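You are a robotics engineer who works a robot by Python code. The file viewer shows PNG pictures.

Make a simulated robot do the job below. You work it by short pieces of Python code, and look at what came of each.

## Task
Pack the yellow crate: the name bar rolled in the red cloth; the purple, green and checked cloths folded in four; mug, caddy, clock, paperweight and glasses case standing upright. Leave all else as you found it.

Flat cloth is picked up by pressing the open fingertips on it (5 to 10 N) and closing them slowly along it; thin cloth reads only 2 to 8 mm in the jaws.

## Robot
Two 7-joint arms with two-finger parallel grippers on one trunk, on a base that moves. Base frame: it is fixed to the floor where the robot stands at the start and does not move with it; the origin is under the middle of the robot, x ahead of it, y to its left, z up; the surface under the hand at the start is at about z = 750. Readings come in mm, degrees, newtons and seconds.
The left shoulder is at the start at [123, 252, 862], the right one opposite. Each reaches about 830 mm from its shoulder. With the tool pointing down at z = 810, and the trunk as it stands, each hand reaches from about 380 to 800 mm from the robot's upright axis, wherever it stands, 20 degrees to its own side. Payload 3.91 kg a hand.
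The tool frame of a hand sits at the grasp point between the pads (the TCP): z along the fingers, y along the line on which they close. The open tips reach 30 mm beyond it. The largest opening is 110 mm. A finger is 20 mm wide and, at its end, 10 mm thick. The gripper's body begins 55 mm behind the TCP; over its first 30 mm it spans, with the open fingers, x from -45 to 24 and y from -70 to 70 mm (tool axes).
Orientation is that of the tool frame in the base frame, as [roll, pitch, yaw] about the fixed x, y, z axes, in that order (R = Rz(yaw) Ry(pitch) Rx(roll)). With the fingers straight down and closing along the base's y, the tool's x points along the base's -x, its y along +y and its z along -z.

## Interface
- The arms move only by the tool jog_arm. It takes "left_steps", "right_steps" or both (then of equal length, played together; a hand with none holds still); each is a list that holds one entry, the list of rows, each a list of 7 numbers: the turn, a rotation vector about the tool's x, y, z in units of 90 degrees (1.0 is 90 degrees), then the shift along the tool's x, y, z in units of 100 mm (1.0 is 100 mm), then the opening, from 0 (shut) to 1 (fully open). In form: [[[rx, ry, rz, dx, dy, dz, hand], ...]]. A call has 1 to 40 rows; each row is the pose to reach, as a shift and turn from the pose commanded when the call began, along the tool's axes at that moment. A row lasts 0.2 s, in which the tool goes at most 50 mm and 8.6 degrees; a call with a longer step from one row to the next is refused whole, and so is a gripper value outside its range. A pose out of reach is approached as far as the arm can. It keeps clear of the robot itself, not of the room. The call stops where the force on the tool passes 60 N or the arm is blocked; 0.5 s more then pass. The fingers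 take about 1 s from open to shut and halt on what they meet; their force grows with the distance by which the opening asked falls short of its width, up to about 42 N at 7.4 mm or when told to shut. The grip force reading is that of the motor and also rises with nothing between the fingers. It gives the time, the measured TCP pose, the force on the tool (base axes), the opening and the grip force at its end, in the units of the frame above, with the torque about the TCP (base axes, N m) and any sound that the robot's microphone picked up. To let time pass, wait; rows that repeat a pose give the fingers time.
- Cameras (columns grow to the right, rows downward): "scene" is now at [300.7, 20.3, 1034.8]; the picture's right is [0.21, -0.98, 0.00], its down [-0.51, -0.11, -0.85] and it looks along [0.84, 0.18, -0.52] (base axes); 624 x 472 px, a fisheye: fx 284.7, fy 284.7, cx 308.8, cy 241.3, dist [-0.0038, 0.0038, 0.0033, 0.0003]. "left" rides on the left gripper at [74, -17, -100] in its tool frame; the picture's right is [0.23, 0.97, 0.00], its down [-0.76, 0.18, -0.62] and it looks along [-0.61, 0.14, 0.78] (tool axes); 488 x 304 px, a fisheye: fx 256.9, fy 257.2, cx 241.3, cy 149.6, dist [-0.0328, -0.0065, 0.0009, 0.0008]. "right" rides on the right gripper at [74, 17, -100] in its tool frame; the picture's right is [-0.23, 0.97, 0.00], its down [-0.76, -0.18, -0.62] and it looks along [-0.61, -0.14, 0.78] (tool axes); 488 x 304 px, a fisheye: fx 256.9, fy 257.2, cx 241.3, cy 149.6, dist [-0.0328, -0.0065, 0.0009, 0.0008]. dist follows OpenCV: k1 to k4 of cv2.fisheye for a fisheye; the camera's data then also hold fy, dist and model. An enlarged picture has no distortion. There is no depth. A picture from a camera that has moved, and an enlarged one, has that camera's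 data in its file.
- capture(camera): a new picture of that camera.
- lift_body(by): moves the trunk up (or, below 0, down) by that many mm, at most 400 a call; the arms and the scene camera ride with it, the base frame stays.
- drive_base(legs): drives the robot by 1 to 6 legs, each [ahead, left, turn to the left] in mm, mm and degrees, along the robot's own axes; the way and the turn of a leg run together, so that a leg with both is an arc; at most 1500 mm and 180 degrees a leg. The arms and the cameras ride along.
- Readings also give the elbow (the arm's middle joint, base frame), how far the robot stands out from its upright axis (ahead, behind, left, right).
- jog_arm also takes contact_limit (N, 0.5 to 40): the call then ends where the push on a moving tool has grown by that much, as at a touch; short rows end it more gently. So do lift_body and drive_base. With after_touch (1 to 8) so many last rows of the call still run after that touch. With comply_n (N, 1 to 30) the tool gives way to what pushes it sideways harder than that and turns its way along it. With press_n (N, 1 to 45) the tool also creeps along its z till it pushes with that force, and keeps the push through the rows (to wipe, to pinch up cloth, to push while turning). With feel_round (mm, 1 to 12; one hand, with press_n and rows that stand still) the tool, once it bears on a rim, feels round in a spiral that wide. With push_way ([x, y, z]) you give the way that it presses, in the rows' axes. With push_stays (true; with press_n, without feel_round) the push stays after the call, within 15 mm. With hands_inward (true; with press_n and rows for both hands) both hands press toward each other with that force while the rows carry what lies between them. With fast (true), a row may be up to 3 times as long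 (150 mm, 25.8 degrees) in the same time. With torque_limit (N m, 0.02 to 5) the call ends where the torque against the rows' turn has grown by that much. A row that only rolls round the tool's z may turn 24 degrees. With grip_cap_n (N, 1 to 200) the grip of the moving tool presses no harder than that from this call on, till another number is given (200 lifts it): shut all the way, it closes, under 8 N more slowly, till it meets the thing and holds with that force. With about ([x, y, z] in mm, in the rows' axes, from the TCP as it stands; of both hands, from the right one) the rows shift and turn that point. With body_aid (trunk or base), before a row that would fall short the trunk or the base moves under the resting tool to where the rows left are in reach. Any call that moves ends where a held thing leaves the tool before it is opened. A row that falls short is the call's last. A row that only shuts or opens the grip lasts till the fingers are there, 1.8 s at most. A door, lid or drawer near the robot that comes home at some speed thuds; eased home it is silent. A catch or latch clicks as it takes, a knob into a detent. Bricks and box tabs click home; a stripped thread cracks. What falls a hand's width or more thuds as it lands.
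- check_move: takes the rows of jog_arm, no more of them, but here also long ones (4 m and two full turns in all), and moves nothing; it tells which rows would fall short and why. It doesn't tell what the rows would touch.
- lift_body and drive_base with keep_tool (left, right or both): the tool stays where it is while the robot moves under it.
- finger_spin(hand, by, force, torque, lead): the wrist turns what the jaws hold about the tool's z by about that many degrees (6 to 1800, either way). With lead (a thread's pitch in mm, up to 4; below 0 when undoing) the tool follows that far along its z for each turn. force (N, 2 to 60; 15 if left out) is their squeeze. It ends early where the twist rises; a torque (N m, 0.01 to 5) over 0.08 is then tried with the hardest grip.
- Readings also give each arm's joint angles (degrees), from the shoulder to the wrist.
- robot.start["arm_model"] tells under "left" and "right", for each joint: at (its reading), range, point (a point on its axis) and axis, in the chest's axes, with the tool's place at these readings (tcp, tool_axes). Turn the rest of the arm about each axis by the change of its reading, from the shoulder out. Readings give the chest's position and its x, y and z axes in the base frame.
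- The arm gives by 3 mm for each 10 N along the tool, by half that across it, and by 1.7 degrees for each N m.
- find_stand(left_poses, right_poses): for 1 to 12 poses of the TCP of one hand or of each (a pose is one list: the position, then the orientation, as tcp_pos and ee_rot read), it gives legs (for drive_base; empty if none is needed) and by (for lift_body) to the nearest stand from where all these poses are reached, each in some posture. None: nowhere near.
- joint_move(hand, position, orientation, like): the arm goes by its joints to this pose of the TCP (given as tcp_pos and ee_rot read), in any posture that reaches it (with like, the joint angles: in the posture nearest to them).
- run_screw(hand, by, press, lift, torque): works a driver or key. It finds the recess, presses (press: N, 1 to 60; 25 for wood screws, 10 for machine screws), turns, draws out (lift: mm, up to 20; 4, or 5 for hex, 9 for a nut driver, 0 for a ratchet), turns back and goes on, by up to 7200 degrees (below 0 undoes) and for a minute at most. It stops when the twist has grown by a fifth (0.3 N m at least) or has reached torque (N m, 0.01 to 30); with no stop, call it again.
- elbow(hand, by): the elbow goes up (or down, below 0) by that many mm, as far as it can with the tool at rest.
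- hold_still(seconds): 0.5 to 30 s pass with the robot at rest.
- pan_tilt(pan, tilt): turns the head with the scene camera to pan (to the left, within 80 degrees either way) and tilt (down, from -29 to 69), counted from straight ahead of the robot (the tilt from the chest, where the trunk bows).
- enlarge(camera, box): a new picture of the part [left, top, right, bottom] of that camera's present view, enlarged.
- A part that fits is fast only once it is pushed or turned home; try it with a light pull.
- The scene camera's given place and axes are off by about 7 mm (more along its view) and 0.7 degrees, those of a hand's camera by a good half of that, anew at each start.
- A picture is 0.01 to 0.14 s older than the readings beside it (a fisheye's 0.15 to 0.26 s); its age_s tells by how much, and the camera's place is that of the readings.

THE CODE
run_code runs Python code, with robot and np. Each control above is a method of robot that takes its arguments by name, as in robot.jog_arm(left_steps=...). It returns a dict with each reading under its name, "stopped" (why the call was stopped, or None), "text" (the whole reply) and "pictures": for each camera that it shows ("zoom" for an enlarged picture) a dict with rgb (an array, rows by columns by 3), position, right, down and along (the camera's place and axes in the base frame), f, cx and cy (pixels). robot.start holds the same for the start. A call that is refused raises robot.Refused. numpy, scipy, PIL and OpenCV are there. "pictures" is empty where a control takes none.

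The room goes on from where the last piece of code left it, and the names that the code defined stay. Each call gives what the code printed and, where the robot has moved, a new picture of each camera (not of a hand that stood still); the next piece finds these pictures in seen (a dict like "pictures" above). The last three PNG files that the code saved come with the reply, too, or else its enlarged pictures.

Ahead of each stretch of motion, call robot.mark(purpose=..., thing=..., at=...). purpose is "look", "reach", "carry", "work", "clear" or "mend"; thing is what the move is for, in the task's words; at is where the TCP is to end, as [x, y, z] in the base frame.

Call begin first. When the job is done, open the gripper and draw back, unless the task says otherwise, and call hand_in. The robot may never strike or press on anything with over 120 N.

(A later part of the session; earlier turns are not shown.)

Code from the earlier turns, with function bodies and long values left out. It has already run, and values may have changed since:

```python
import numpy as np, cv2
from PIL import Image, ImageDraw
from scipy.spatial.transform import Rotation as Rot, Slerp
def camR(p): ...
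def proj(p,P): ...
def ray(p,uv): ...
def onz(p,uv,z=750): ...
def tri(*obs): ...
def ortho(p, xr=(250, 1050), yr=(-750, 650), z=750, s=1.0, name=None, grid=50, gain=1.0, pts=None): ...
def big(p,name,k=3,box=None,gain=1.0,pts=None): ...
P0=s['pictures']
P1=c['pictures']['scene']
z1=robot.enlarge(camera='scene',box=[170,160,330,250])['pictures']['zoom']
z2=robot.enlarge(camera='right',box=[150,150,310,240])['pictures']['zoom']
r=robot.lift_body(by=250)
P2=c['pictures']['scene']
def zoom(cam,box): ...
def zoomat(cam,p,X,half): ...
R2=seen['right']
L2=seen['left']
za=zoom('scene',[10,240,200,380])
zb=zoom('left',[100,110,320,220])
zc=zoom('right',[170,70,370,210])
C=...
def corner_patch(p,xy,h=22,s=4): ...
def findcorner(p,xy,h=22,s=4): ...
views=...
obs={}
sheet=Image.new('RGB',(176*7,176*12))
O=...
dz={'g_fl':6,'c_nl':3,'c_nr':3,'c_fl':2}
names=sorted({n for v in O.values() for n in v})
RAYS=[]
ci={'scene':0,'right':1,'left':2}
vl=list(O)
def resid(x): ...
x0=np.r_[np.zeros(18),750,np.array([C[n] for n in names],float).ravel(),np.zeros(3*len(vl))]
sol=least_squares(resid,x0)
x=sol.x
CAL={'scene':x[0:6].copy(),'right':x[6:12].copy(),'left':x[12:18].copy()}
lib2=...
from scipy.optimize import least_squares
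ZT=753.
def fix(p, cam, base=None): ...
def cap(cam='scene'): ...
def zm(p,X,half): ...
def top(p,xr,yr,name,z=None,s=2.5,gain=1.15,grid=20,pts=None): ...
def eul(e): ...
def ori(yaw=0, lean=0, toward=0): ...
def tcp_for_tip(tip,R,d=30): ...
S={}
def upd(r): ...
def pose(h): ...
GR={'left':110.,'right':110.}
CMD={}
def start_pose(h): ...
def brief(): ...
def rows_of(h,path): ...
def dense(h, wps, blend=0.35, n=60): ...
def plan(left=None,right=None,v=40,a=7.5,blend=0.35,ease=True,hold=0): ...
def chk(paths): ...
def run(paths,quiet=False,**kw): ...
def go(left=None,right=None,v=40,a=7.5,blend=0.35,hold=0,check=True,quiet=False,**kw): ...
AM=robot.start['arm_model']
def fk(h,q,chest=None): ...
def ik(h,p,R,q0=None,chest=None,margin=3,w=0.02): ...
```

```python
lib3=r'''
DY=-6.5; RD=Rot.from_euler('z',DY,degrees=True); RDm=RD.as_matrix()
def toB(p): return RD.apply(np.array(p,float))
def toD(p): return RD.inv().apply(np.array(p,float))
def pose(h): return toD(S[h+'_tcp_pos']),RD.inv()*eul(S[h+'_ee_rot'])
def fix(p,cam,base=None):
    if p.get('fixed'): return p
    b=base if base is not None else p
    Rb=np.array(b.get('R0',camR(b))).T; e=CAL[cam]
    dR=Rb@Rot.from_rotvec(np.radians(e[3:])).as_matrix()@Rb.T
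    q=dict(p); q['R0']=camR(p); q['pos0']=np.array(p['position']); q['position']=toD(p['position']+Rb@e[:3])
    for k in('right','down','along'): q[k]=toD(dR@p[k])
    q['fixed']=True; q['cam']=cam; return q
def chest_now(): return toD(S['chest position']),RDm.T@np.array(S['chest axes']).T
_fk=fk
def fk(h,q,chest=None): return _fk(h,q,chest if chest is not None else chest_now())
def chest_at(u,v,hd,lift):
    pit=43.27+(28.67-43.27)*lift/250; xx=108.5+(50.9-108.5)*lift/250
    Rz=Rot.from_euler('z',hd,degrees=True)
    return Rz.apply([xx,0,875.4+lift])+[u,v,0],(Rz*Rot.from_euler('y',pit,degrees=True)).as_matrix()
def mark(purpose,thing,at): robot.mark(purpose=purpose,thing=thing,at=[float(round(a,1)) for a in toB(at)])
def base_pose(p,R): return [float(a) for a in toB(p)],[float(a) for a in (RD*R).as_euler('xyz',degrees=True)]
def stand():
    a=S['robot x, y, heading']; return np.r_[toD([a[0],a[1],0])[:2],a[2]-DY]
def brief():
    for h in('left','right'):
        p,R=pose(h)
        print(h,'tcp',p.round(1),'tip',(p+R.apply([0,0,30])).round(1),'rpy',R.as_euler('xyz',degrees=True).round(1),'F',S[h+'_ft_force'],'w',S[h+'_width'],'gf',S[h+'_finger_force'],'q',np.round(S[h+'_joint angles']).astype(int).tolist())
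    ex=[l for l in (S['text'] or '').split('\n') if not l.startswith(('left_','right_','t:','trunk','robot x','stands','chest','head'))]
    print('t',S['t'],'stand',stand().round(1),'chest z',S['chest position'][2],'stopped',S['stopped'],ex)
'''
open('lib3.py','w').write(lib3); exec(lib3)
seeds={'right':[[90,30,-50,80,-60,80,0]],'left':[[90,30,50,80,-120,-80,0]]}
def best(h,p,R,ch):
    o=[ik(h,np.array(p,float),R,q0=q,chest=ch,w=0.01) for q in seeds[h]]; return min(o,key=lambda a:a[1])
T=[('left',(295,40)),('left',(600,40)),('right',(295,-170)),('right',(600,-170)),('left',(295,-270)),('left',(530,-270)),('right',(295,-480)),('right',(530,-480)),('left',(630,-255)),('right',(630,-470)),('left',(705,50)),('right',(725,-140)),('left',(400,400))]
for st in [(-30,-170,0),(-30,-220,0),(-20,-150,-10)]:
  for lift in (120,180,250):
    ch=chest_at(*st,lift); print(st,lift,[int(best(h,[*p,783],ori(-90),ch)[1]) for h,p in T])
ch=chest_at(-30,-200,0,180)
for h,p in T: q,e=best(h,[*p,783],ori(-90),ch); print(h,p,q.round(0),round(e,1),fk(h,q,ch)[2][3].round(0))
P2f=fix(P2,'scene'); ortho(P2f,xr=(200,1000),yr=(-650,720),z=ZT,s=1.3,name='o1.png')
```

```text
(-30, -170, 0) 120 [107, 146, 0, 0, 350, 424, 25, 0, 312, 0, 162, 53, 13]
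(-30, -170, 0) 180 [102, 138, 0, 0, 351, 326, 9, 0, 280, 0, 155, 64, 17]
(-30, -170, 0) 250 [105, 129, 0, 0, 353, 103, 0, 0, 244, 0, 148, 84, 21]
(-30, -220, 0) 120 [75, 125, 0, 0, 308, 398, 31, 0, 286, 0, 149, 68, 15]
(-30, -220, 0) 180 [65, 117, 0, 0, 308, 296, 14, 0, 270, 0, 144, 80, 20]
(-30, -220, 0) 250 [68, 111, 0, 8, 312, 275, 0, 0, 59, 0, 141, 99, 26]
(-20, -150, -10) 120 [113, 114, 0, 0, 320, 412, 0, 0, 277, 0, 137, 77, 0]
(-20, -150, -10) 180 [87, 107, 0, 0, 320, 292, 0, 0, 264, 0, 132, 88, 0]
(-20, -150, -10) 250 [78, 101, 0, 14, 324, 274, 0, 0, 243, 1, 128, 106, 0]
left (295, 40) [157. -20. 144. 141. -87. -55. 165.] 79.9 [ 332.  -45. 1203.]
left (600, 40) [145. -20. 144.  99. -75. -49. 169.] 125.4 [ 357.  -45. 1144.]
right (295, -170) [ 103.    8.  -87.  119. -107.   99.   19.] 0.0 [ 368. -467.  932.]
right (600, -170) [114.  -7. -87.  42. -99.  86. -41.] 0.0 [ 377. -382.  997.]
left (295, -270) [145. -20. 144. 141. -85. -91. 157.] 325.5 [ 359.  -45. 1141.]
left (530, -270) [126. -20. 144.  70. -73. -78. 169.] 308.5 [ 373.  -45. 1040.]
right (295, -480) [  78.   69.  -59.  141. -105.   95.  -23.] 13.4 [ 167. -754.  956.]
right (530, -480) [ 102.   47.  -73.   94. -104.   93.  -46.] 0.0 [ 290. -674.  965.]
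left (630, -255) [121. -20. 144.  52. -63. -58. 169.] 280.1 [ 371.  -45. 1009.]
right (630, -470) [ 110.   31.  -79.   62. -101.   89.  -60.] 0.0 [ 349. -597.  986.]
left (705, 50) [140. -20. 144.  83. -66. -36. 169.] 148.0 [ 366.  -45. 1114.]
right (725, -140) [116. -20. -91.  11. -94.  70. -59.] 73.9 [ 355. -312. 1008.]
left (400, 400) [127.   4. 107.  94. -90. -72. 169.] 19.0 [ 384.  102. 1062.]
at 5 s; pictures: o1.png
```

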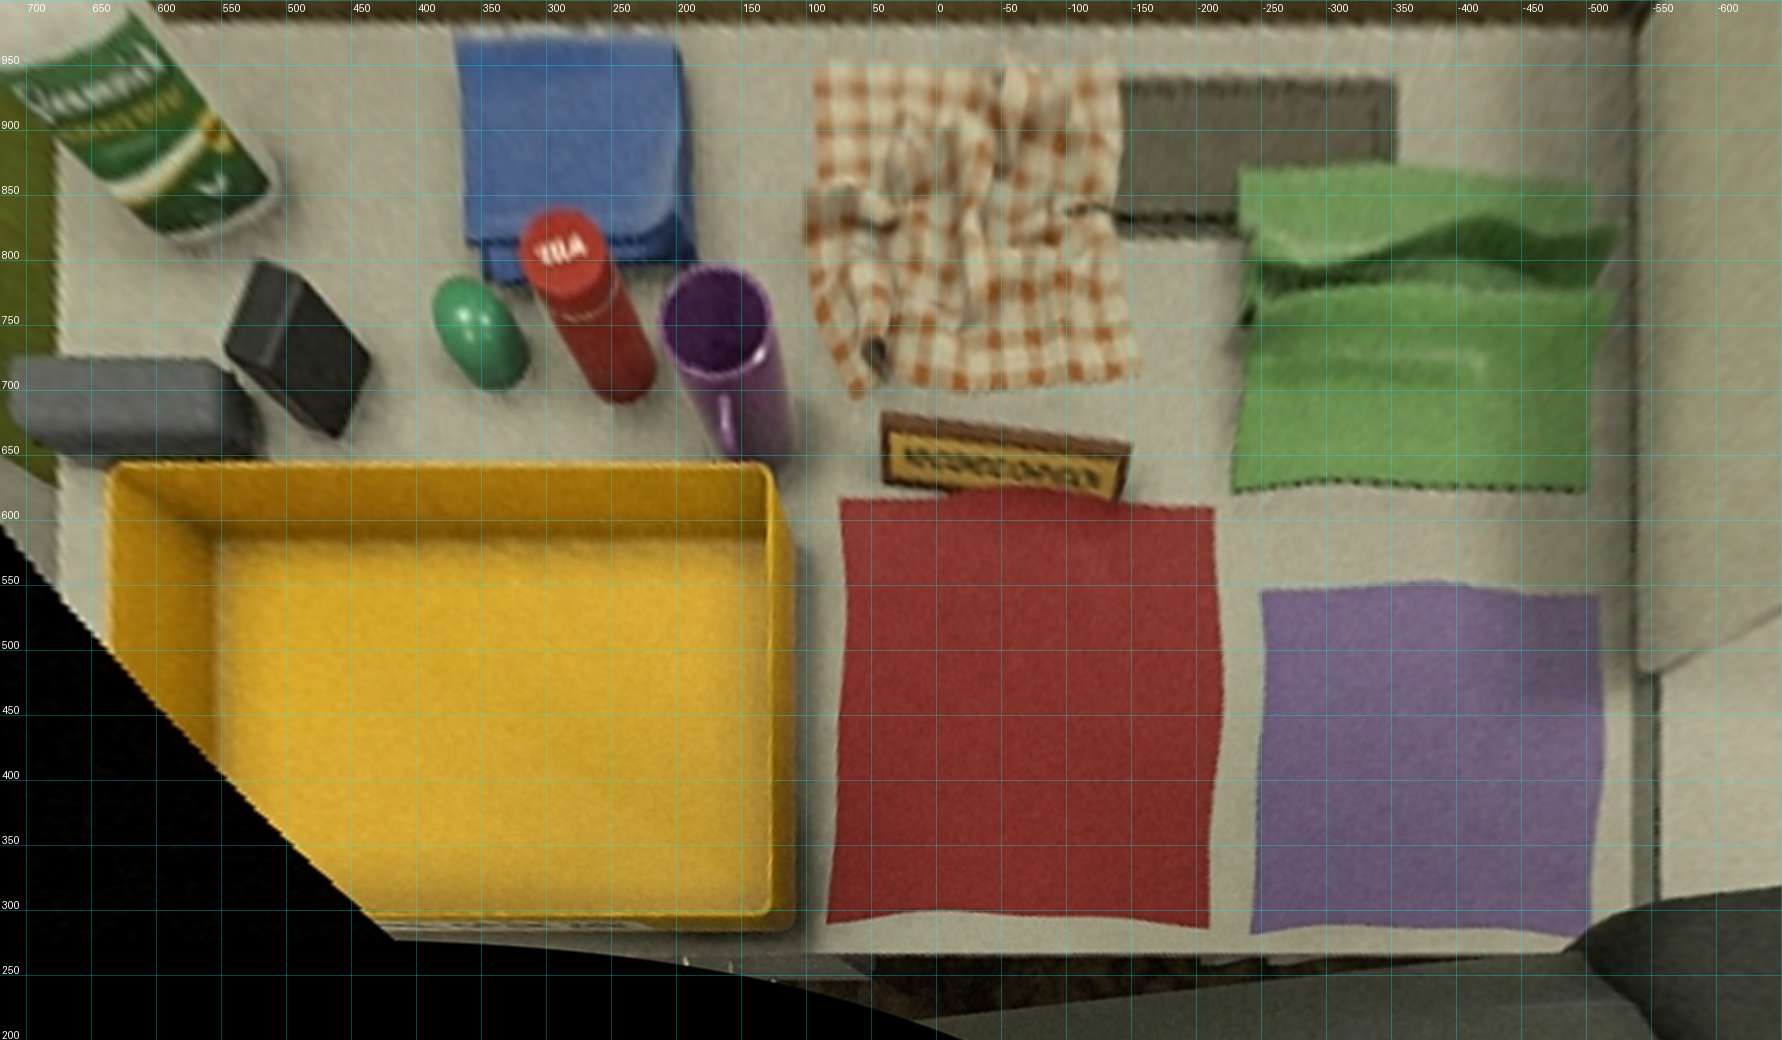

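```python
print(fk('left',S['right_joint angles'],chest_at(0,0,0,250))[0], fk('right',S['right_joint angles'],chest_at(0,0,0,250))[0])
seeds={'right':[[90,20,-60,80,-80,80,0]],'left':[[90,20,-60,80,100,-80,0]]}
for st in [(-30,-170,0),(-30,-220,0),(-30,-150,-10)]:
  for lift in (120,180,250):
    ch=chest_at(*st,lift); print(st,lift,[int(best(h,[*p,783],ori(-90),ch)[1]) for h,p in T])
ch=chest_at(-30,-200,0,180)
for h,p in T: q,e=best(h,[*p,783],ori(-90),ch); print(h,p,q.round(0),round(e,1),fk(h,q,ch)[2][3].round(0))
```

```text
[ 428.    52.8 1172.9] [ 427.9  -52.9 1172.8]
(-30, -170, 0) 120 [28, 0, 0, 0, 0, 0, 25, 0, 12, 0, 0, 53, 0]
(-30, -170, 0) 180 [11, 0, 0, 0, 0, 0, 9, 0, 22, 0, 9, 64, 0]
(-30, -170, 0) 250 [0, 0, 0, 0, 0, 0, 0, 0, 40, 0, 29, 84, 0]
(-30, -220, 0) 120 [31, 0, 0, 0, 0, 0, 31, 0, 0, 0, 0, 68, 0]
(-30, -220, 0) 180 [14, 0, 0, 0, 0, 0, 14, 0, 3, 0, 9, 80, 0]
(-30, -220, 0) 250 [0, 0, 0, 8, 0, 0, 0, 0, 22, 0, 28, 99, 0]
(-30, -150, -10) 120 [58, 0, 0, 0, 0, 0, 0, 0, 0, 0, 0, 84, 0]
(-30, -150, -10) 180 [40, 0, 0, 3, 0, 0, 0, 0, 0, 0, 0, 95, 0]
(-30, -150, -10) 250 [7, 0, 0, 20, 0, 0, 0, 0, 14, 8, 0, 113, 0]
left (295, 40) [ 126.   61. -111.  141.   79.  -78.   -9.] 14.2 [ 240.  329. 1043.]
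left (600, 40) [107.  33. -76.  73.  76. -91. -52.] 0.0 [341. 207. 973.]
right (295, -170) [ 102.    8.  -86.  119. -108.  101.   19.] 0.0 [ 366. -467.  925.]
right (600, -170) [ 113.   -7.  -83.   42. -103.   88.  -41.] 0.0 [ 376. -382.  991.]
left (295, -270) [103.   1. -88. 112.  73. -99.  19.] 0.0 [369.  27. 936.]
left (530, -270) [111.  -4. -84.  62.  76. -90. -24.] 0.0 [377.  -2. 978.]
right (295, -480) [  81.   70.  -61.  141. -105.   94.  -22.] 13.4 [ 168. -755.  961.]
right (530, -480) [ 102.   47.  -73.   94. -104.   93.  -46.] 0.0 [ 290. -674.  965.]
left (630, -255) [116. -20. -90.  16.  85. -82. -53.] 10.8 [ 354.  -90. 1007.]
right (630, -470) [ 109.   31.  -77.   62. -103.   90.  -60.] 0.0 [ 348. -596.  981.]
left (705, 50) [115.   5. -77.  11.  76. -83. -84.] 9.0 [ 386.   51. 1008.]
right (725, -140) [ 115.  -20.  -78.   11. -107.   71.  -59.] 73.9 [ 355. -312. 1008.]
left (400, 400) [ 86.  87. -63.  90.  88. -80. -88.] 0.0 [  97.  383. 1029.]
at 5 s; pictures: none, as the robot has not moved
```

```python
R2f=fix(R2,'right'); L2f=fix(L2,'left'); P0f=fix(P0['scene'],'scene'); P1f=fix(P1,'scene'); R0f=fix(P0['right'],'right'); L0f=fix(P0['left'],'left')
z1f=fix(z1,'scene',P1f); z2f=fix(z2,'right',R0f)
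b1=zm(P2f,[640,-50,770],50); b2=zm(R2f,[640,-50,770],50); b3=zm(L2f,[640,-50,770],36)
big(b1,'a.png',k=2,gain=1.3); big(b2,'b.png',k=2.5,gain=1.5); big(b3,'c.png',k=2.5,gain=1.5)
```

```text
at 5 s; pictures: a.png, b.png, c.png
```

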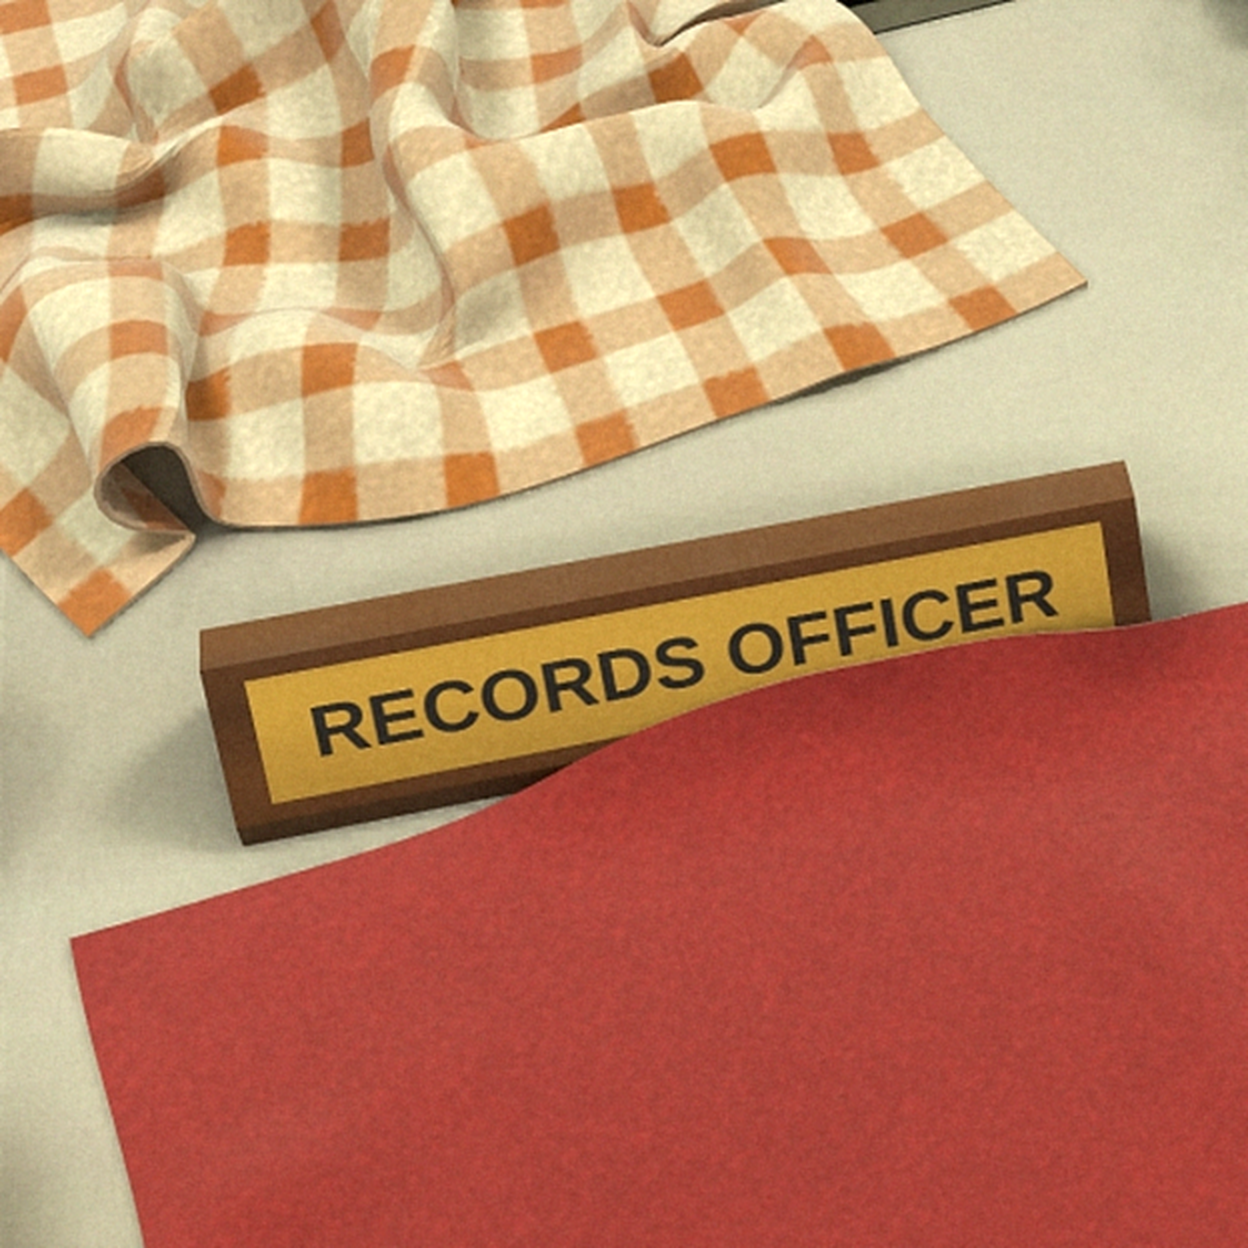

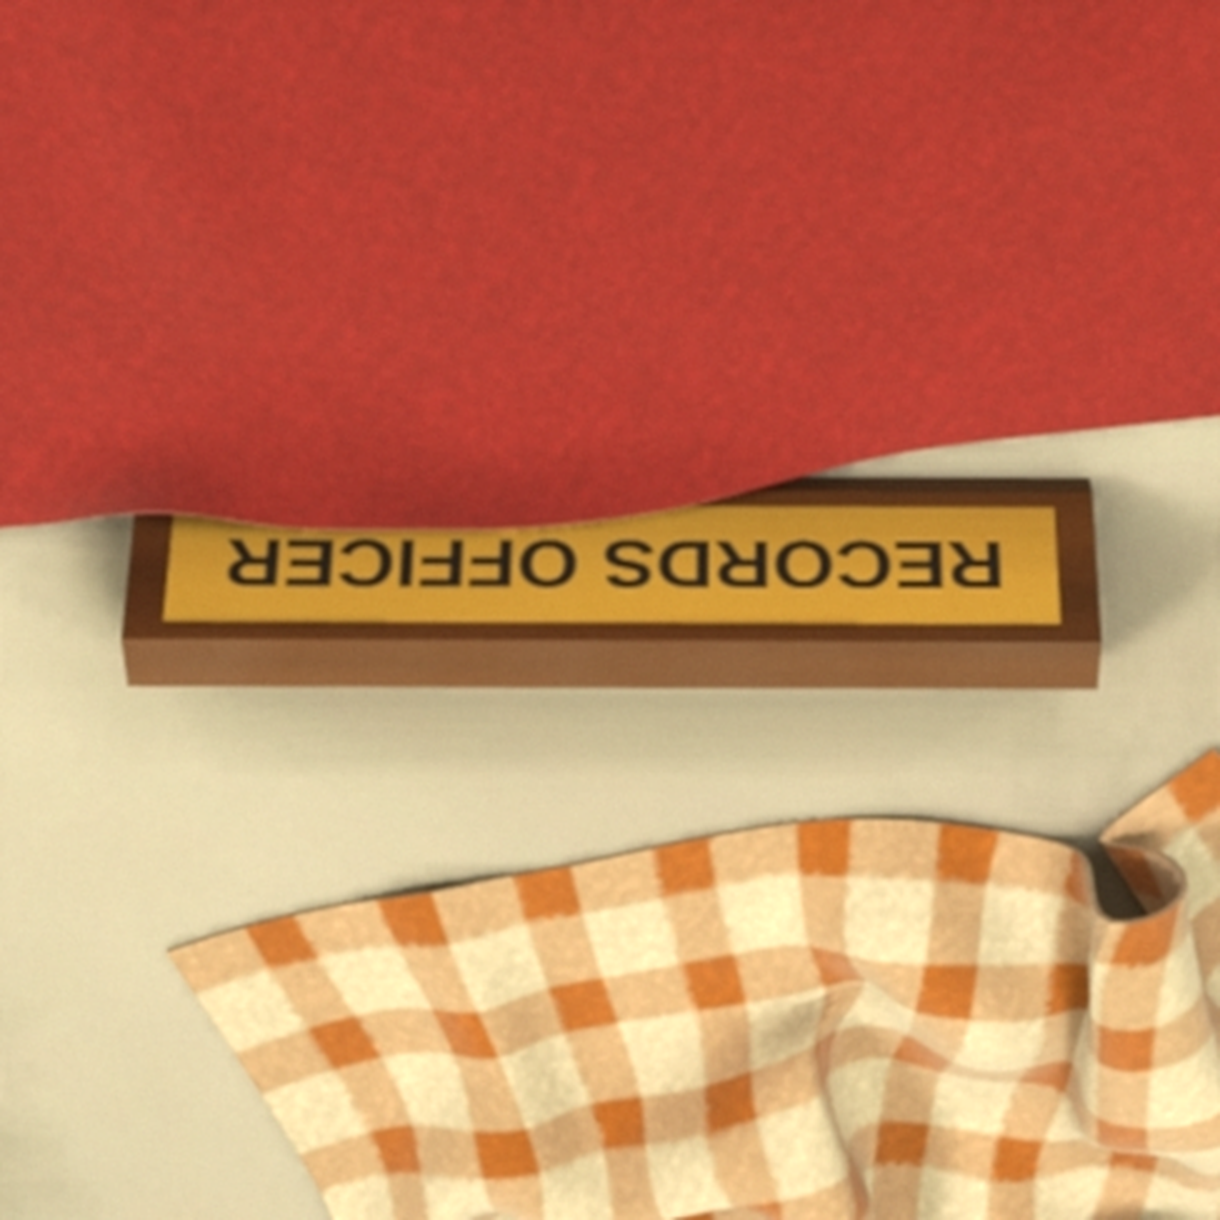

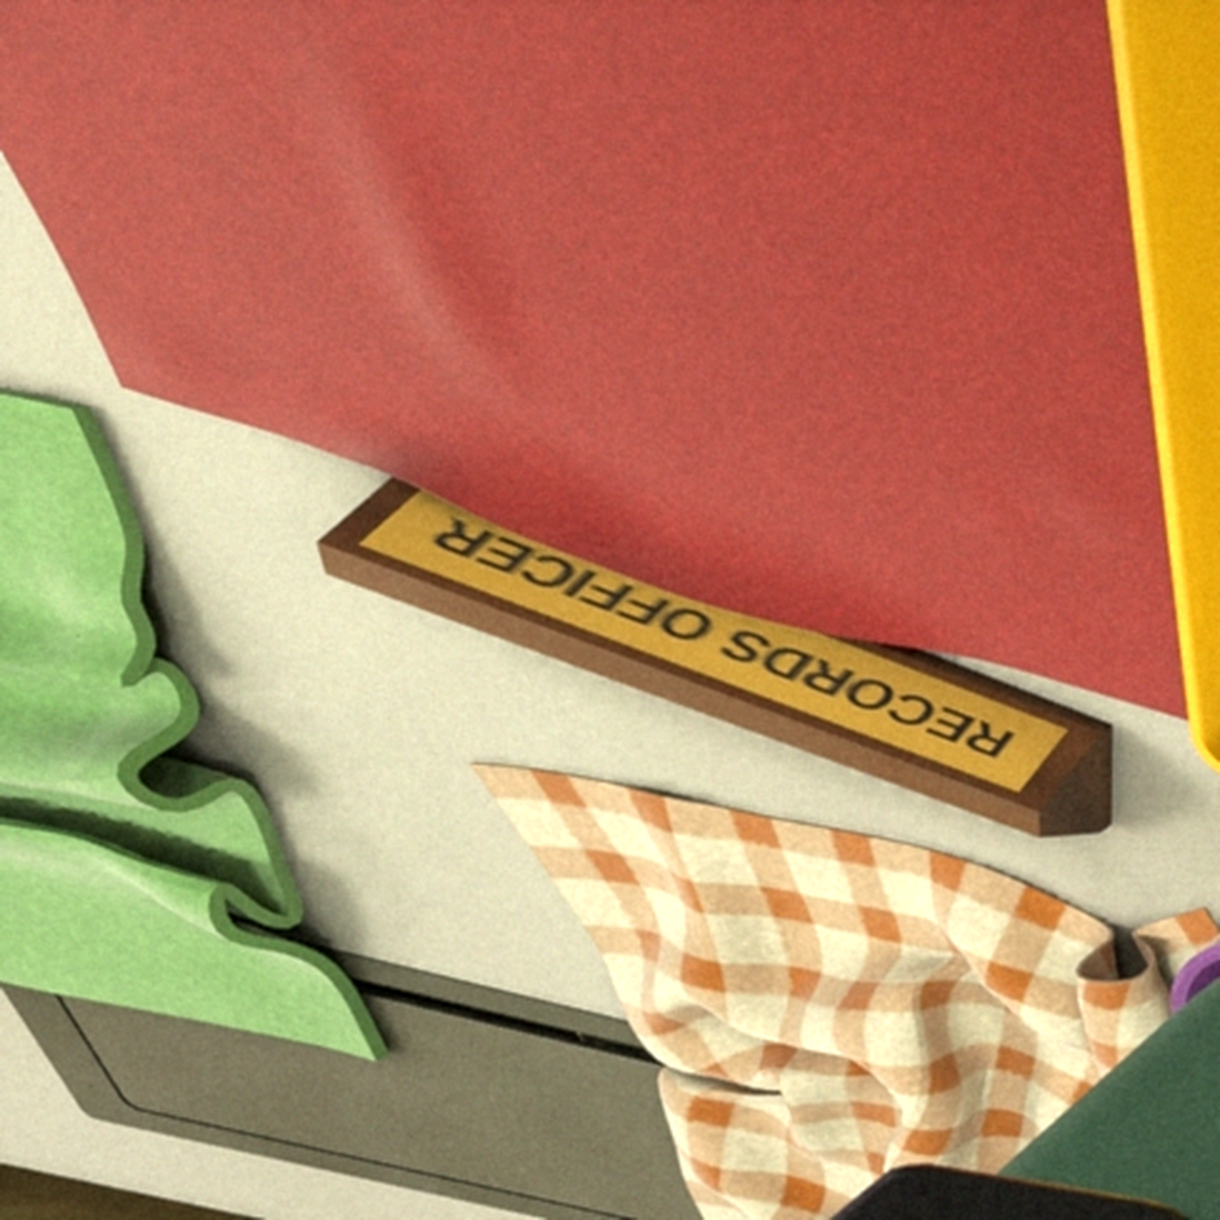

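```python
def px(uv,k): return (np.array(uv)+.0)/k-.5
for n,a,b,c in [('top front L',(202,674),(1101,640),(1035,808)),('top back L',(201,632),(1097,688),(1040,836)),('top front R',(1135,500),(123,637),(318,544)),('top back R',(1125,461),(128,685),(327,573)),('bot front L',(244,846),(1089,479),(1112,725))]:
    print(n,tri((b1,px(a,2)),(b2,px(b,2.5)),(b3,px(c,2.5))))
print('bot back L',onz(b3,px((1110,826),2.5),ZT),'bot front',onz(b3,px((1112,725),2.5),ZT))
print('green thick', onz(b3,px((388,1055),2.5),ZT),onz(b3,px((374,1061),2.5),ZT+4),onz(b3,px((374,1061),2.5),ZT+6))
zaf=fix(za,'scene',P2f); zbf=fix(zb,'left',L2f); zcf=fix(zc,'right',R2f)
print('rim far right',tri((zaf,px((963,135),2)),(zcf,px((797,338),2.5)),(P0f,(339,268.5))))
print('rim far left',tri((zaf,px((322,319),2)),(zbf,px((962,520),2.5)),(P0f,(118,222))))
```

```text
top front L (array([637.7,  38. , 791.3]), array([0.7, 1.1, 0.5]))
top back L (array([648.9,  37. , 790.1]), array([0.5, 0.8, 0.5]))
top front R (array([ 615.7, -141.1,  790. ]), array([1. , 0.5, 0.6]))
top back R (array([ 625.6, -142.6,  790. ]), array([0.5, 0.7, 0.3]))
bot front L (array([624.4,  40.2, 754.4]), array([0.7, 0.6, 0.4]))
bot back L [666.   33.2 753. ] bot front [625.5  38.8 753. ]
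green thick [ 864.7 -238.8  753. ] [ 865.1 -240.1  757. ] [ 862.7 -237.6  759. ]
rim far right (array([579. , 109. , 825.6]), array([0.6, 0.5, 0.6]))
rim far left (array([581.5, 546.4, 823.7]), array([2.4, 2.2, 0.5]))
at 5 s; pictures: none, as the robot has not moved
```

```python
def onv(p,uv,v):
    d=ray(p,uv); o=p['position']; return o+d*(v-o[1])/d[1]
print([onv(P2f,uv,-538).round(0) for uv in [(468,198),(477,212),(455,267),(372,131),(362,175)]])
T=[('left',(595,35)),('right',(595,-165)),('left',(312,40)),('right',(312,-165)),('left',(632,-52)),('left',(535,262)),('left',(298,-275)),('left',(530,-275)),('right',(298,-475)),('right',(530,-475))]
def best(h,p,R,ch):
    o=[ik(h,np.array(p,float),R,q0=q,chest=ch,w=0.003,margin=3) for q in seeds[h]]; return min(o,key=lambda a:a[1])
for st in [(-20,-150,0),(-20,-190,0),(-35,-190,0)]:
  for lift in (190,220,250):
    ch=chest_at(*st,lift); print(st,lift,[int(best(h,[*p,783],ori(-90),ch)[1]) for h,p in T])
```

```text
[array([ 518., -538.,  957.]), array([ 481., -538.,  944.]), array([ 470., -538.,  770.]), array([ 944., -538.,  941.]), array([ 971., -538.,  754.])]
(-20, -150, 0) 190 [0, 0, 0, 0, 0, 0, 0, 0, 7, 0]
(-20, -150, 0) 220 [0, 0, 0, 0, 0, 0, 0, 0, 0, 0]
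(-20, -150, 0) 250 [0, 0, 0, 0, 0, 0, 0, 0, 0, 0]
(-20, -190, 0) 190 [0, 0, 5, 0, 0, 0, 0, 0, 14, 0]
(-20, -190, 0) 220 [0, 0, 0, 0, 0, 0, 0, 0, 1, 0]
(-20, -190, 0) 250 [0, 0, 0, 0, 0, 0, 0, 0, 0, 0]
(-35, -190, 0) 190 [0, 0, 0, 0, 0, 0, 0, 0, 3, 0]
(-35, -190, 0) 220 [0, 0, 0, 0, 0, 0, 0, 0, 0, 0]
(-35, -190, 0) 250 [0, 0, 0, 0, 0, 0, 0, 0, 0, 0]
at 5 s; pictures: none, as the robot has not moved
```

```python
mark('reach','name bar',[632,-52,900])
r=upd(robot.drive_base(legs=[[-34,-163,-6.3]])); CMD.clear(); brief()
r=upd(robot.pan_tilt(pan=5,tilt=55)); print(S['head pan, tilt'])
P=cap(); q=top(P,(250,720),(-300,200),'o1.png')
```

```text
left tcp [ 366.3  190.7 1155.7] tip [ 366.4  190.5 1125.7] rpy [-179.7    0.3  180. ] F [0.0, 0.1, 0.0] w 110.0 gf 0.1 q [21, 128, 27, 112, 131, -90, 34]
right tcp [ 402.7 -216.2 1172.6] tip [ 402.8 -216.1 1142.6] rpy [179.7   0.2 179.5] F [-0.1, -0.3, -0.2] w 110.0 gf 0.0 q [136, 17, -67, 94, -70, 115, -94]
t 6.8 stand [ -25.8 -163.3    0. ] chest z 1124.0 stopped None []
[5.1, 55.0]
at 8 s; pictures: scene, right, left, o1.png
```

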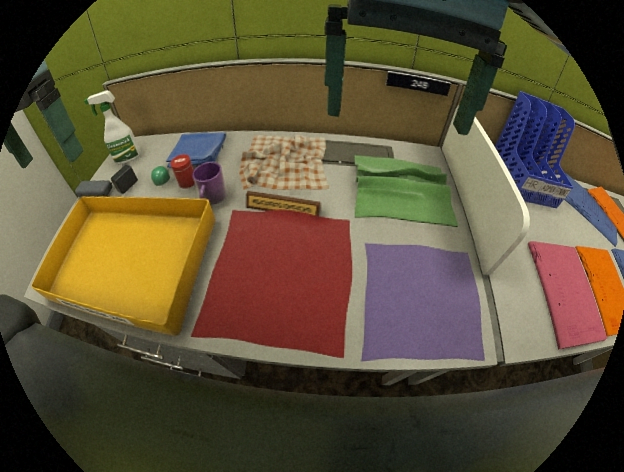

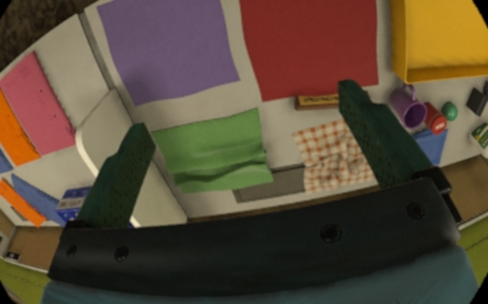

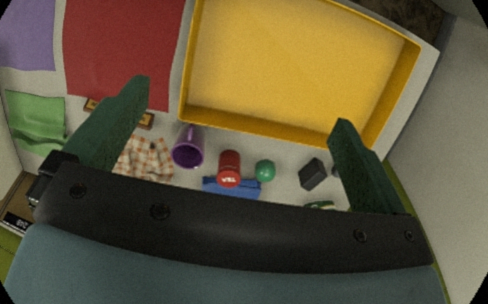

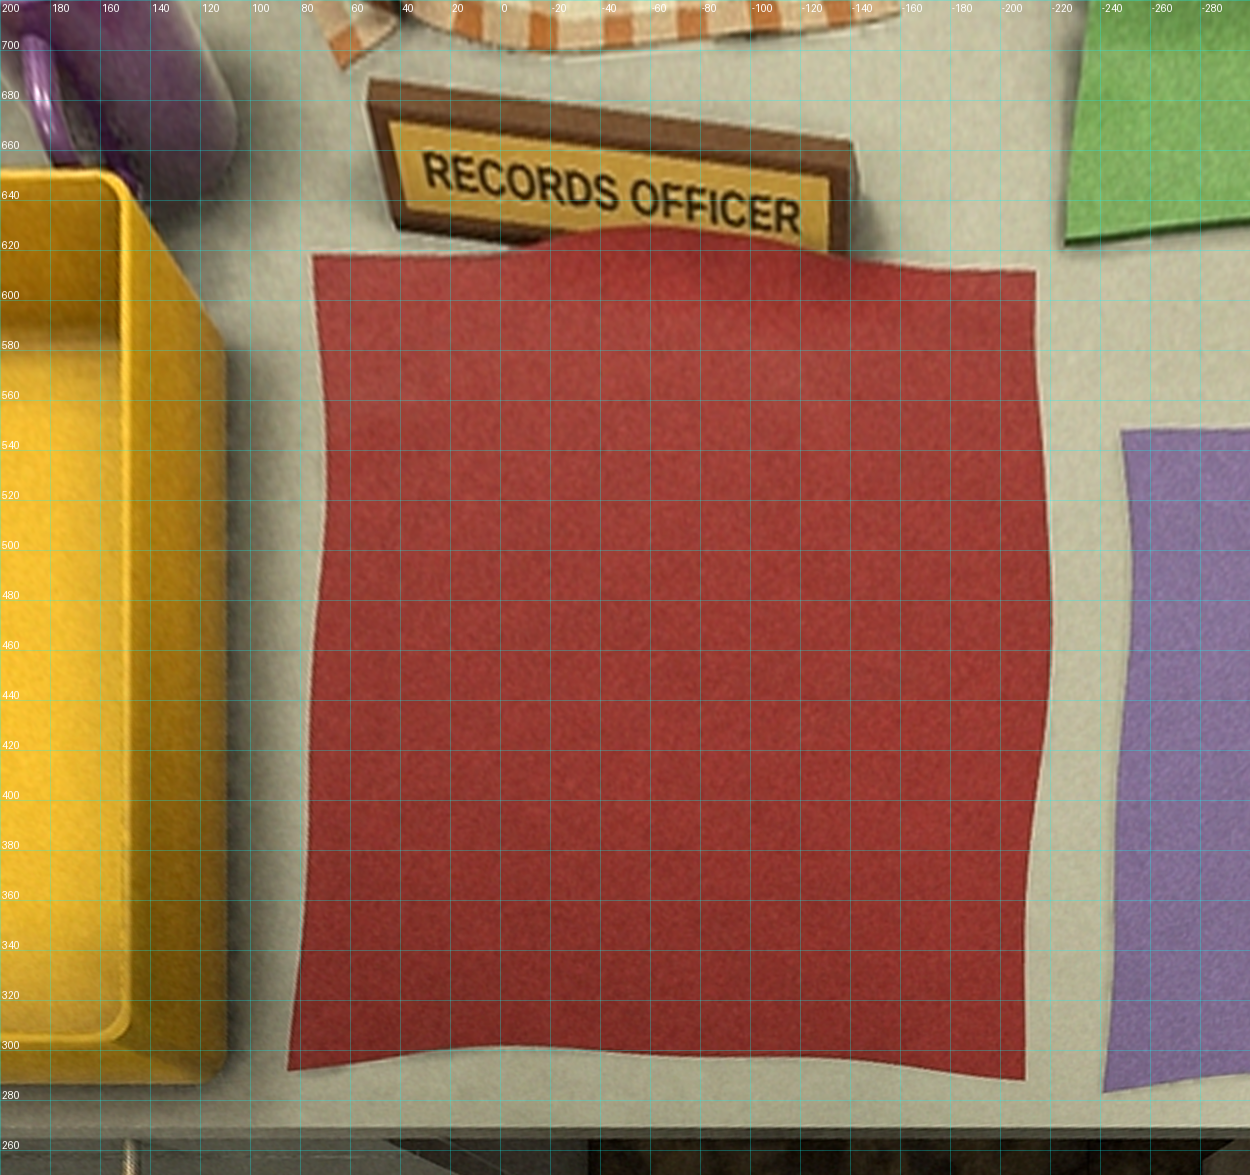

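```python
Rb=ori(-97); pre=np.array([625,-48,880.])
qq,e=ik('left',pre,Rb,q0=[110,10,-75,50,85,-90,-40],w=0.003); print(qq,e)
q0=np.array(S['left_joint angles'])
for t in np.linspace(0,1,9):
    a,b,pts=fk('left',q0+(qq-q0)*t); print(round(t,2),a.round(0),b[:,2].round(2),pts[3].round(0))
print(chk(plan(left=[(pre,Rb,60)])))
```

```text
[109.2  11.3 -78.4  52.7  76.7 -92.  -56.8] 3.104810889522839e-06
0.0 [ 366.  193. 1155.] [ 0. -0. -1.] [  97.  345. 1325.]
0.12 [ 379.  289. 1138.] [ 0.1 -0.2 -1. ] [  63.  394. 1255.]
0.25 [ 393.  352. 1077.] [ 0.2 -0.3 -0.9] [  59.  420. 1172.]
0.38 [423. 363. 993.] [ 0.2 -0.5 -0.9] [  87.  422. 1091.]
0.5 [468. 319. 913.] [ 0.1 -0.5 -0.8] [ 141.  399. 1028.]
0.62 [520. 235. 858.] [ 0.  -0.6 -0.8] [211. 353. 993.]
0.75 [564. 132. 836.] [-0.1 -0.5 -0.9] [282. 289. 990.]
0.88 [598.  34. 844.] [-0.1 -0.3 -1. ] [ 339.  212. 1018.]
1.0 [625. -48. 880.] [-0.  0. -1.] [ 371.  128. 1066.]
left hand would fall short: row 11, 12, 13, 14, 15 (row 11: joint 2 at its end (1 is at the shoulder); short by 25.0 mm and 5.0 degrees; another posture of the arm reaches the last pose; with body_aid the robot looks for a place from which the rows are in reach)
at 8 s; pictures: scene
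```

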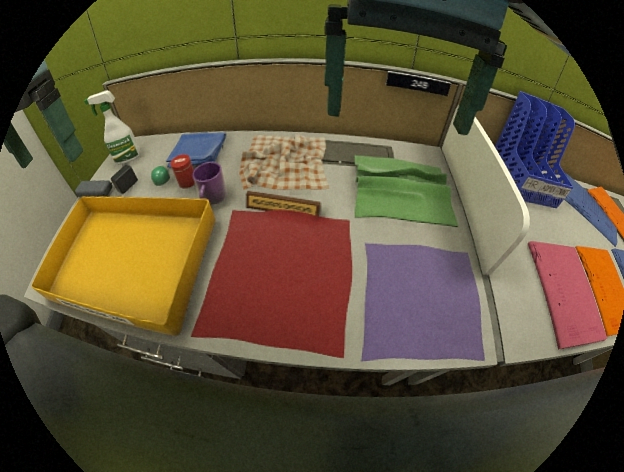

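```python
mid=np.array([585,-10,965.]); qq,e=ik('left',mid,Rb,q0=[110,10,-70,60,85,-95,-45],w=0.003); print(qq,e)
print([fk('left',q0+(qq-q0)*t)[0].round(0).tolist() for t in np.linspace(0,1,7)])
mark('reach','name bar',[633,-52,802])
p_,o_=base_pose(mid,Rb)
r=upd(robot.joint_move(hand='left',position=p_,orientation=o_,like=[float(a) for a in qq])); CMD.clear(); brief()
r=go(left=[([628,-50,880],Rb,62),([633,-52,850],Rb,58)])
L=cap('left'); big(L,'a.png',k=2.5,gain=1.3,pts=[[637.7,38,791],[648.9,37,791],[615.7,-141,791],[625.6,-142.6,791]])
```

```text
[116.3  23.3 -78.3  72.1  84.5 -99.5 -48.9] 4.424184371280348e-05
[[366.0, 193.0, 1155.0], [370.0, 298.0, 1128.0], [389.0, 340.0, 1052.0], [440.0, 302.0, 972.0], [503.0, 206.0, 929.0], [553.0, 90.0, 929.0], [585.0, -10.0, 965.0]]
left tcp [585.4 -10.3 964.9] tip [585.4 -10.4 934.9] rpy [-179.9    0.3   83.1] F [0.2, 0.3, -0.2] w 110.0 gf 0.1 q [115, 23, -77, 72, 84, -100, -49]
right tcp [ 402.6 -213.7 1172.8] tip [ 402.7 -213.6 1142.8] rpy [179.8   0.2 179.5] F [0.0, -0.1, 0.0] w 110.0 gf 0.0 q [136, 17, -67, 94, -70, 115, -94]
t 13.5 stand [ -27.2 -155.9   -0.3] chest z 1123.4 stopped None []
left tcp [631.9 -51.5 849.7] tip [632.  -51.3 819.7] rpy [179.9  -0.4  82.9] F [0.3, 0.2, 0.0] w 56.9 gf 0.1 q [108, 9, -82, 47, 77, -88, -59]
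right tcp [ 402.6 -213.6 1172.8] tip [ 402.7 -213.5 1142.8] rpy [179.8   0.2 179.5] F [0.1, -0.1, 0.1] w 110.0 gf 0.2 q [136, 17, -67, 94, -70, 115, -94]
t 15.1 stand [ -27.2 -155.9   -0.3] chest z 1123.2 stopped None ["left joints allow a turn about the tool's z of: [110.0, -230.0]"]
at 15 s; pictures: scene, left, a.png
```

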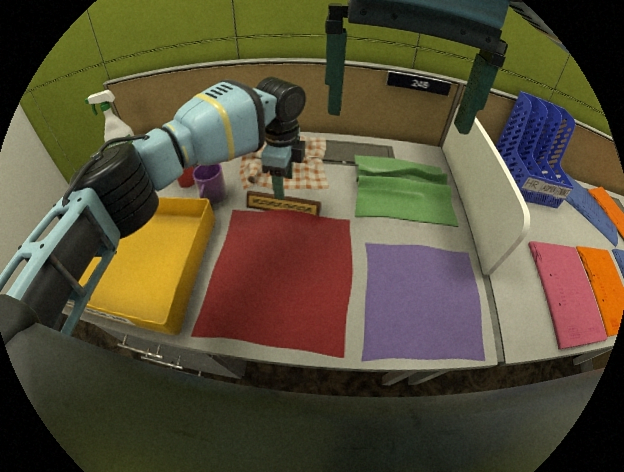

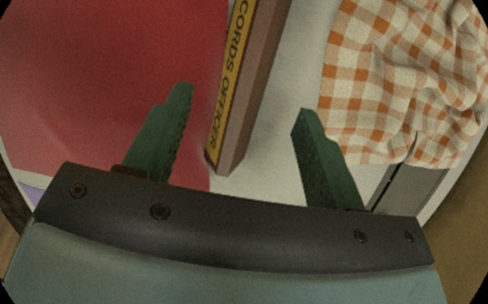

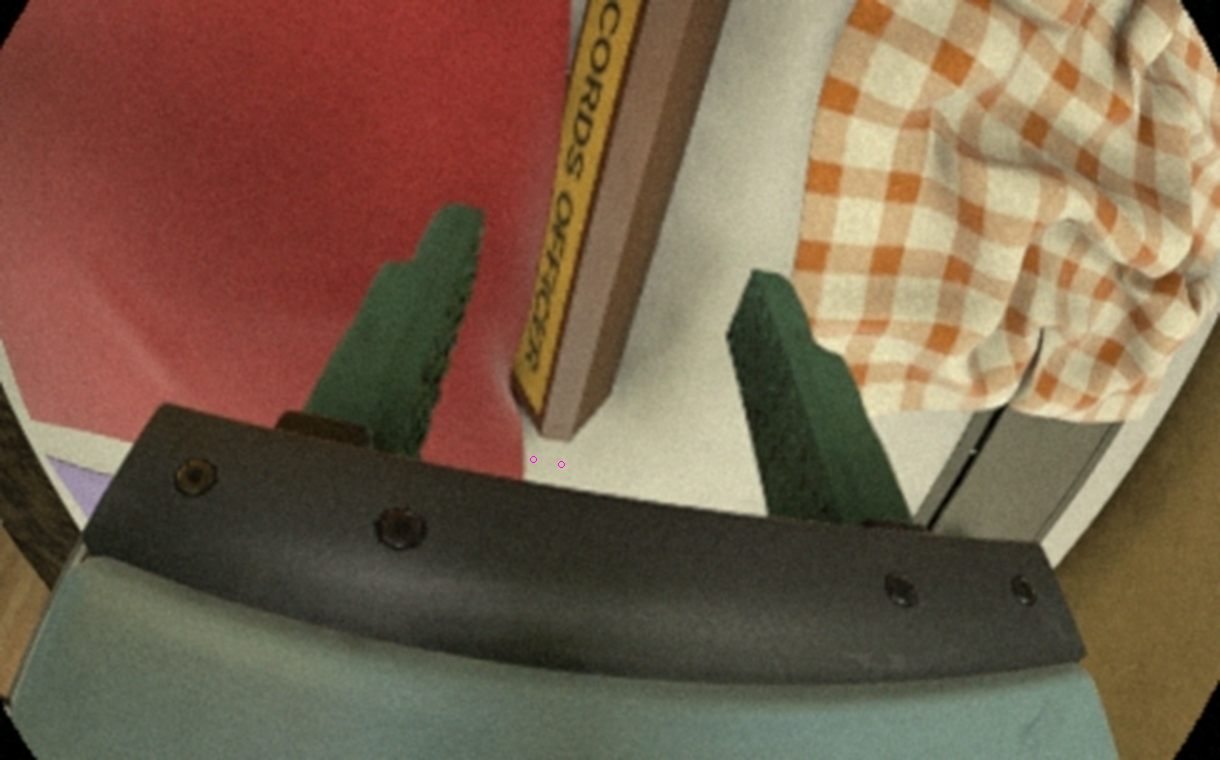

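```python
for z in (786,791,796): print(z,onz(L,px((541,435),2.5),z),onz(L,px((571,440),2.5),z),onz(L,px((640,0),2.5),z),onz(L,px((698,0),2.5),z))
print('purple corner',onz(L,px((47,455),2.5),ZT))
P=cap(); 
def corner(p,xy,half=40,h=22):
    q=zm(p,[*xy,ZT],half); 
    I=ortho(q,xr=(xy[0]-h,xy[0]+h),yr=(xy[1]-h,xy[1]+h),z=ZT,s=6,grid=10,gain=1.2); return I
def sheet(ims,name,cols=4):
    w,h=ims[0].size; J=Image.new('RGB',((w+4)*min(cols,len(ims)),(h+4)*((len(ims)-1)//cols+1)))
    for i,I in enumerate(ims): J.paste(I,((w+4)*(i%cols),(h+4)*(i//cols)))
    J.save(name)
sheet([corner(P,c) for c in [(618,75),(612,-214),(292,85),(288,-210)]],'a.png')
print(S['robot x, y, heading'],S['chest position'],P['pos0'])
```

```text
786 [ 617.7 -133.7  786. ] [ 628.4 -135.   786. ] [633.7  12.3 786. ] [647.9  14.4 786. ]
791 [ 617.8 -128.9  791. ] [ 628.2 -130.1  791. ] [633.4  12.6 791. ] [647.1  14.7 791. ]
796 [ 618.  -124.1  796. ] [ 628.1 -125.3  796. ] [633.  13. 796.] [646.4  15.  796. ]
purple corner [ 283.4 -233.6  753. ]
[-44.7, -151.8, -6.8] [7.3, -162.6, 1123.2] [ 155.6 -172.6 1267.7]
at 15 s; pictures: a.png
```

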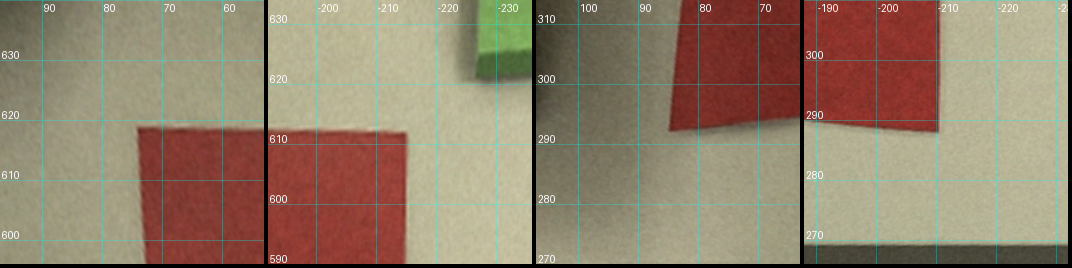

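```python
r=go(left=[([634.5,-48,804],Rb,50)],v=25)
mark('reach','name bar',[634.5,-48,804])
def grip(left=None,right=None,n=1,**kw):
    P={}
    for h,w in(('left',left),('right',right)):
        if w is None: continue
        p,R=start_pose(h); P[h]=[(p,R,GR[h]+(w-GR[h])*(i+1)/n) for i in range(n)]
    return run(P,**kw)
r=grip(left=0,grip_cap_n=25)
L=cap('left'); big(L,'a.png',k=2.5,gain=1.3)
```

```text
left tcp [633.7 -46.8 803.9] tip [633.7 -46.6 773.9] rpy [180.   -0.3  82.9] F [0.1, 0.1, 0.0] w 50.7 gf 0.0 q [104, 7, -82, 42, 75, -84, -62]
right tcp [ 402.6 -213.6 1172.8] tip [ 402.7 -213.5 1142.8] rpy [179.8   0.2 179.5] F [-0.1, -0.1, 0.0] w 110.0 gf 0.0 q [136, 17, -67, 94, -70, 115, -94]
t 16.3 stand [ -27.2 -155.9   -0.3] chest z 1123.2 stopped None ["left joints allow a turn about the tool's z of: [110.0, -240.0]"]
left tcp [633.8 -46.9 806.5] tip [633.8 -46.7 776.5] rpy [179.9  -0.3  82.9] F [-0.3, 0.6, 4.1] w 20.3 gf 22.5 q [104, 7, -82, 43, 75, -84, -62]
right tcp [ 402.2 -213.6 1172.9] tip [ 402.3 -213.5 1142.9] rpy [179.8   0.2 179.5] F [0.1, -0.1, -0.1] w 110.0 gf 0.1 q [136, 17, -67, 94, -70, 115, -94]
t 18.0 stand [ -27.2 -155.9   -0.3] chest z 1123.3 stopped None ["left joints allow a turn about the tool's z of: [110.0, -240.0]"]
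at 18 s; pictures: scene, left, a.png
```

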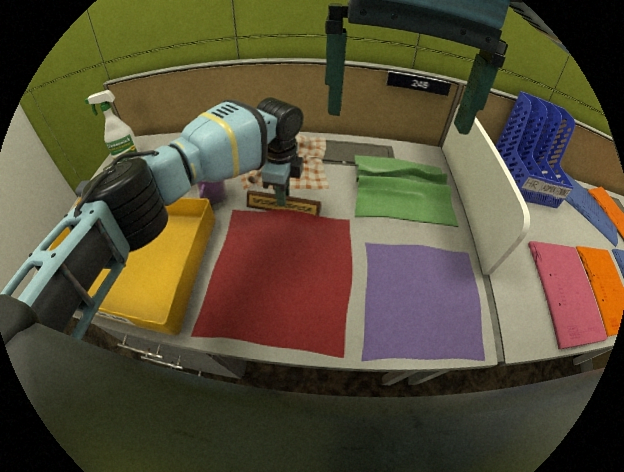

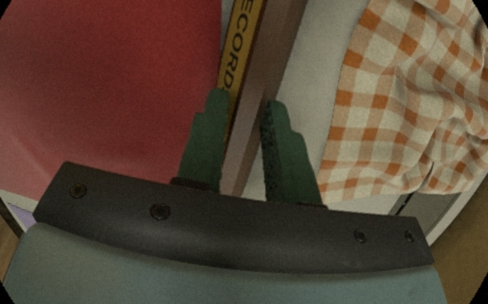

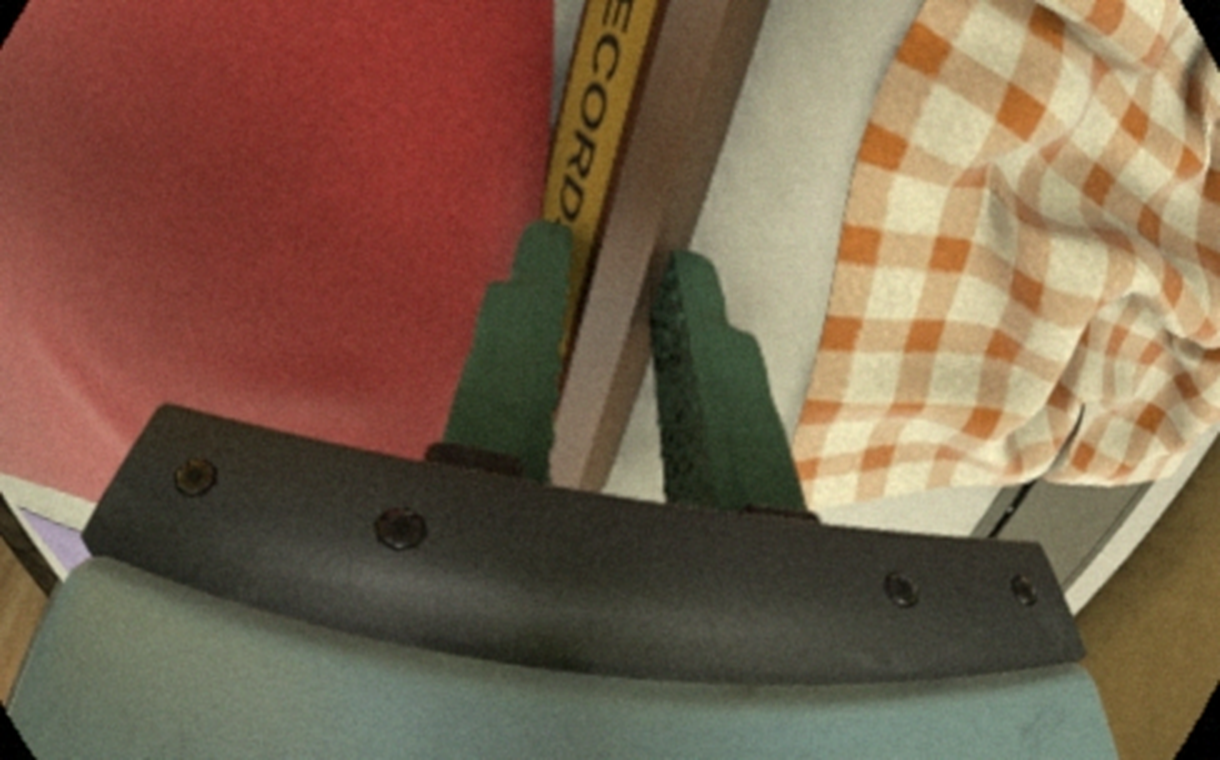

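```python
mark('carry','name bar',[480,-66,808])
r=go(left=[([642,-47,815],Rb),([640,-49,845],ori(-95))],v=15)
L=cap('left'); big(L,'a.png',k=2.5,gain=1.3)
```

```text
left tcp [640.  -47.6 835.1] tip [640.1 -47.4 805.1] rpy [179.9  -0.3  84.3] F [0.3, 0.0, 0.1] w 0.0 gf 32.4 q [107, 7, -82, 42, 78, -86, -61]
right tcp [ 402.5 -213.6 1172.7] tip [ 402.6 -213.6 1142.7] rpy [179.9   0.2 179.5] F [-0.1, 0.0, -0.1] w 110.0 gf 0.1 q [136, 17, -67, 94, -70, 115, -94]
t 19.3 stand [ -27.2 -155.9   -0.3] chest z 1125.1 stopped stopped in row 4 (left hand): the held thing left the tool; the commanded pose is now the measured one ["left joints allow a turn about the tool's z of: [110.0, -230.0]", 'stopped in row 4 (left hand): the held thing left the tool; the commanded pose is now the measured one']
at 19 s; pictures: scene, left, a.png
```

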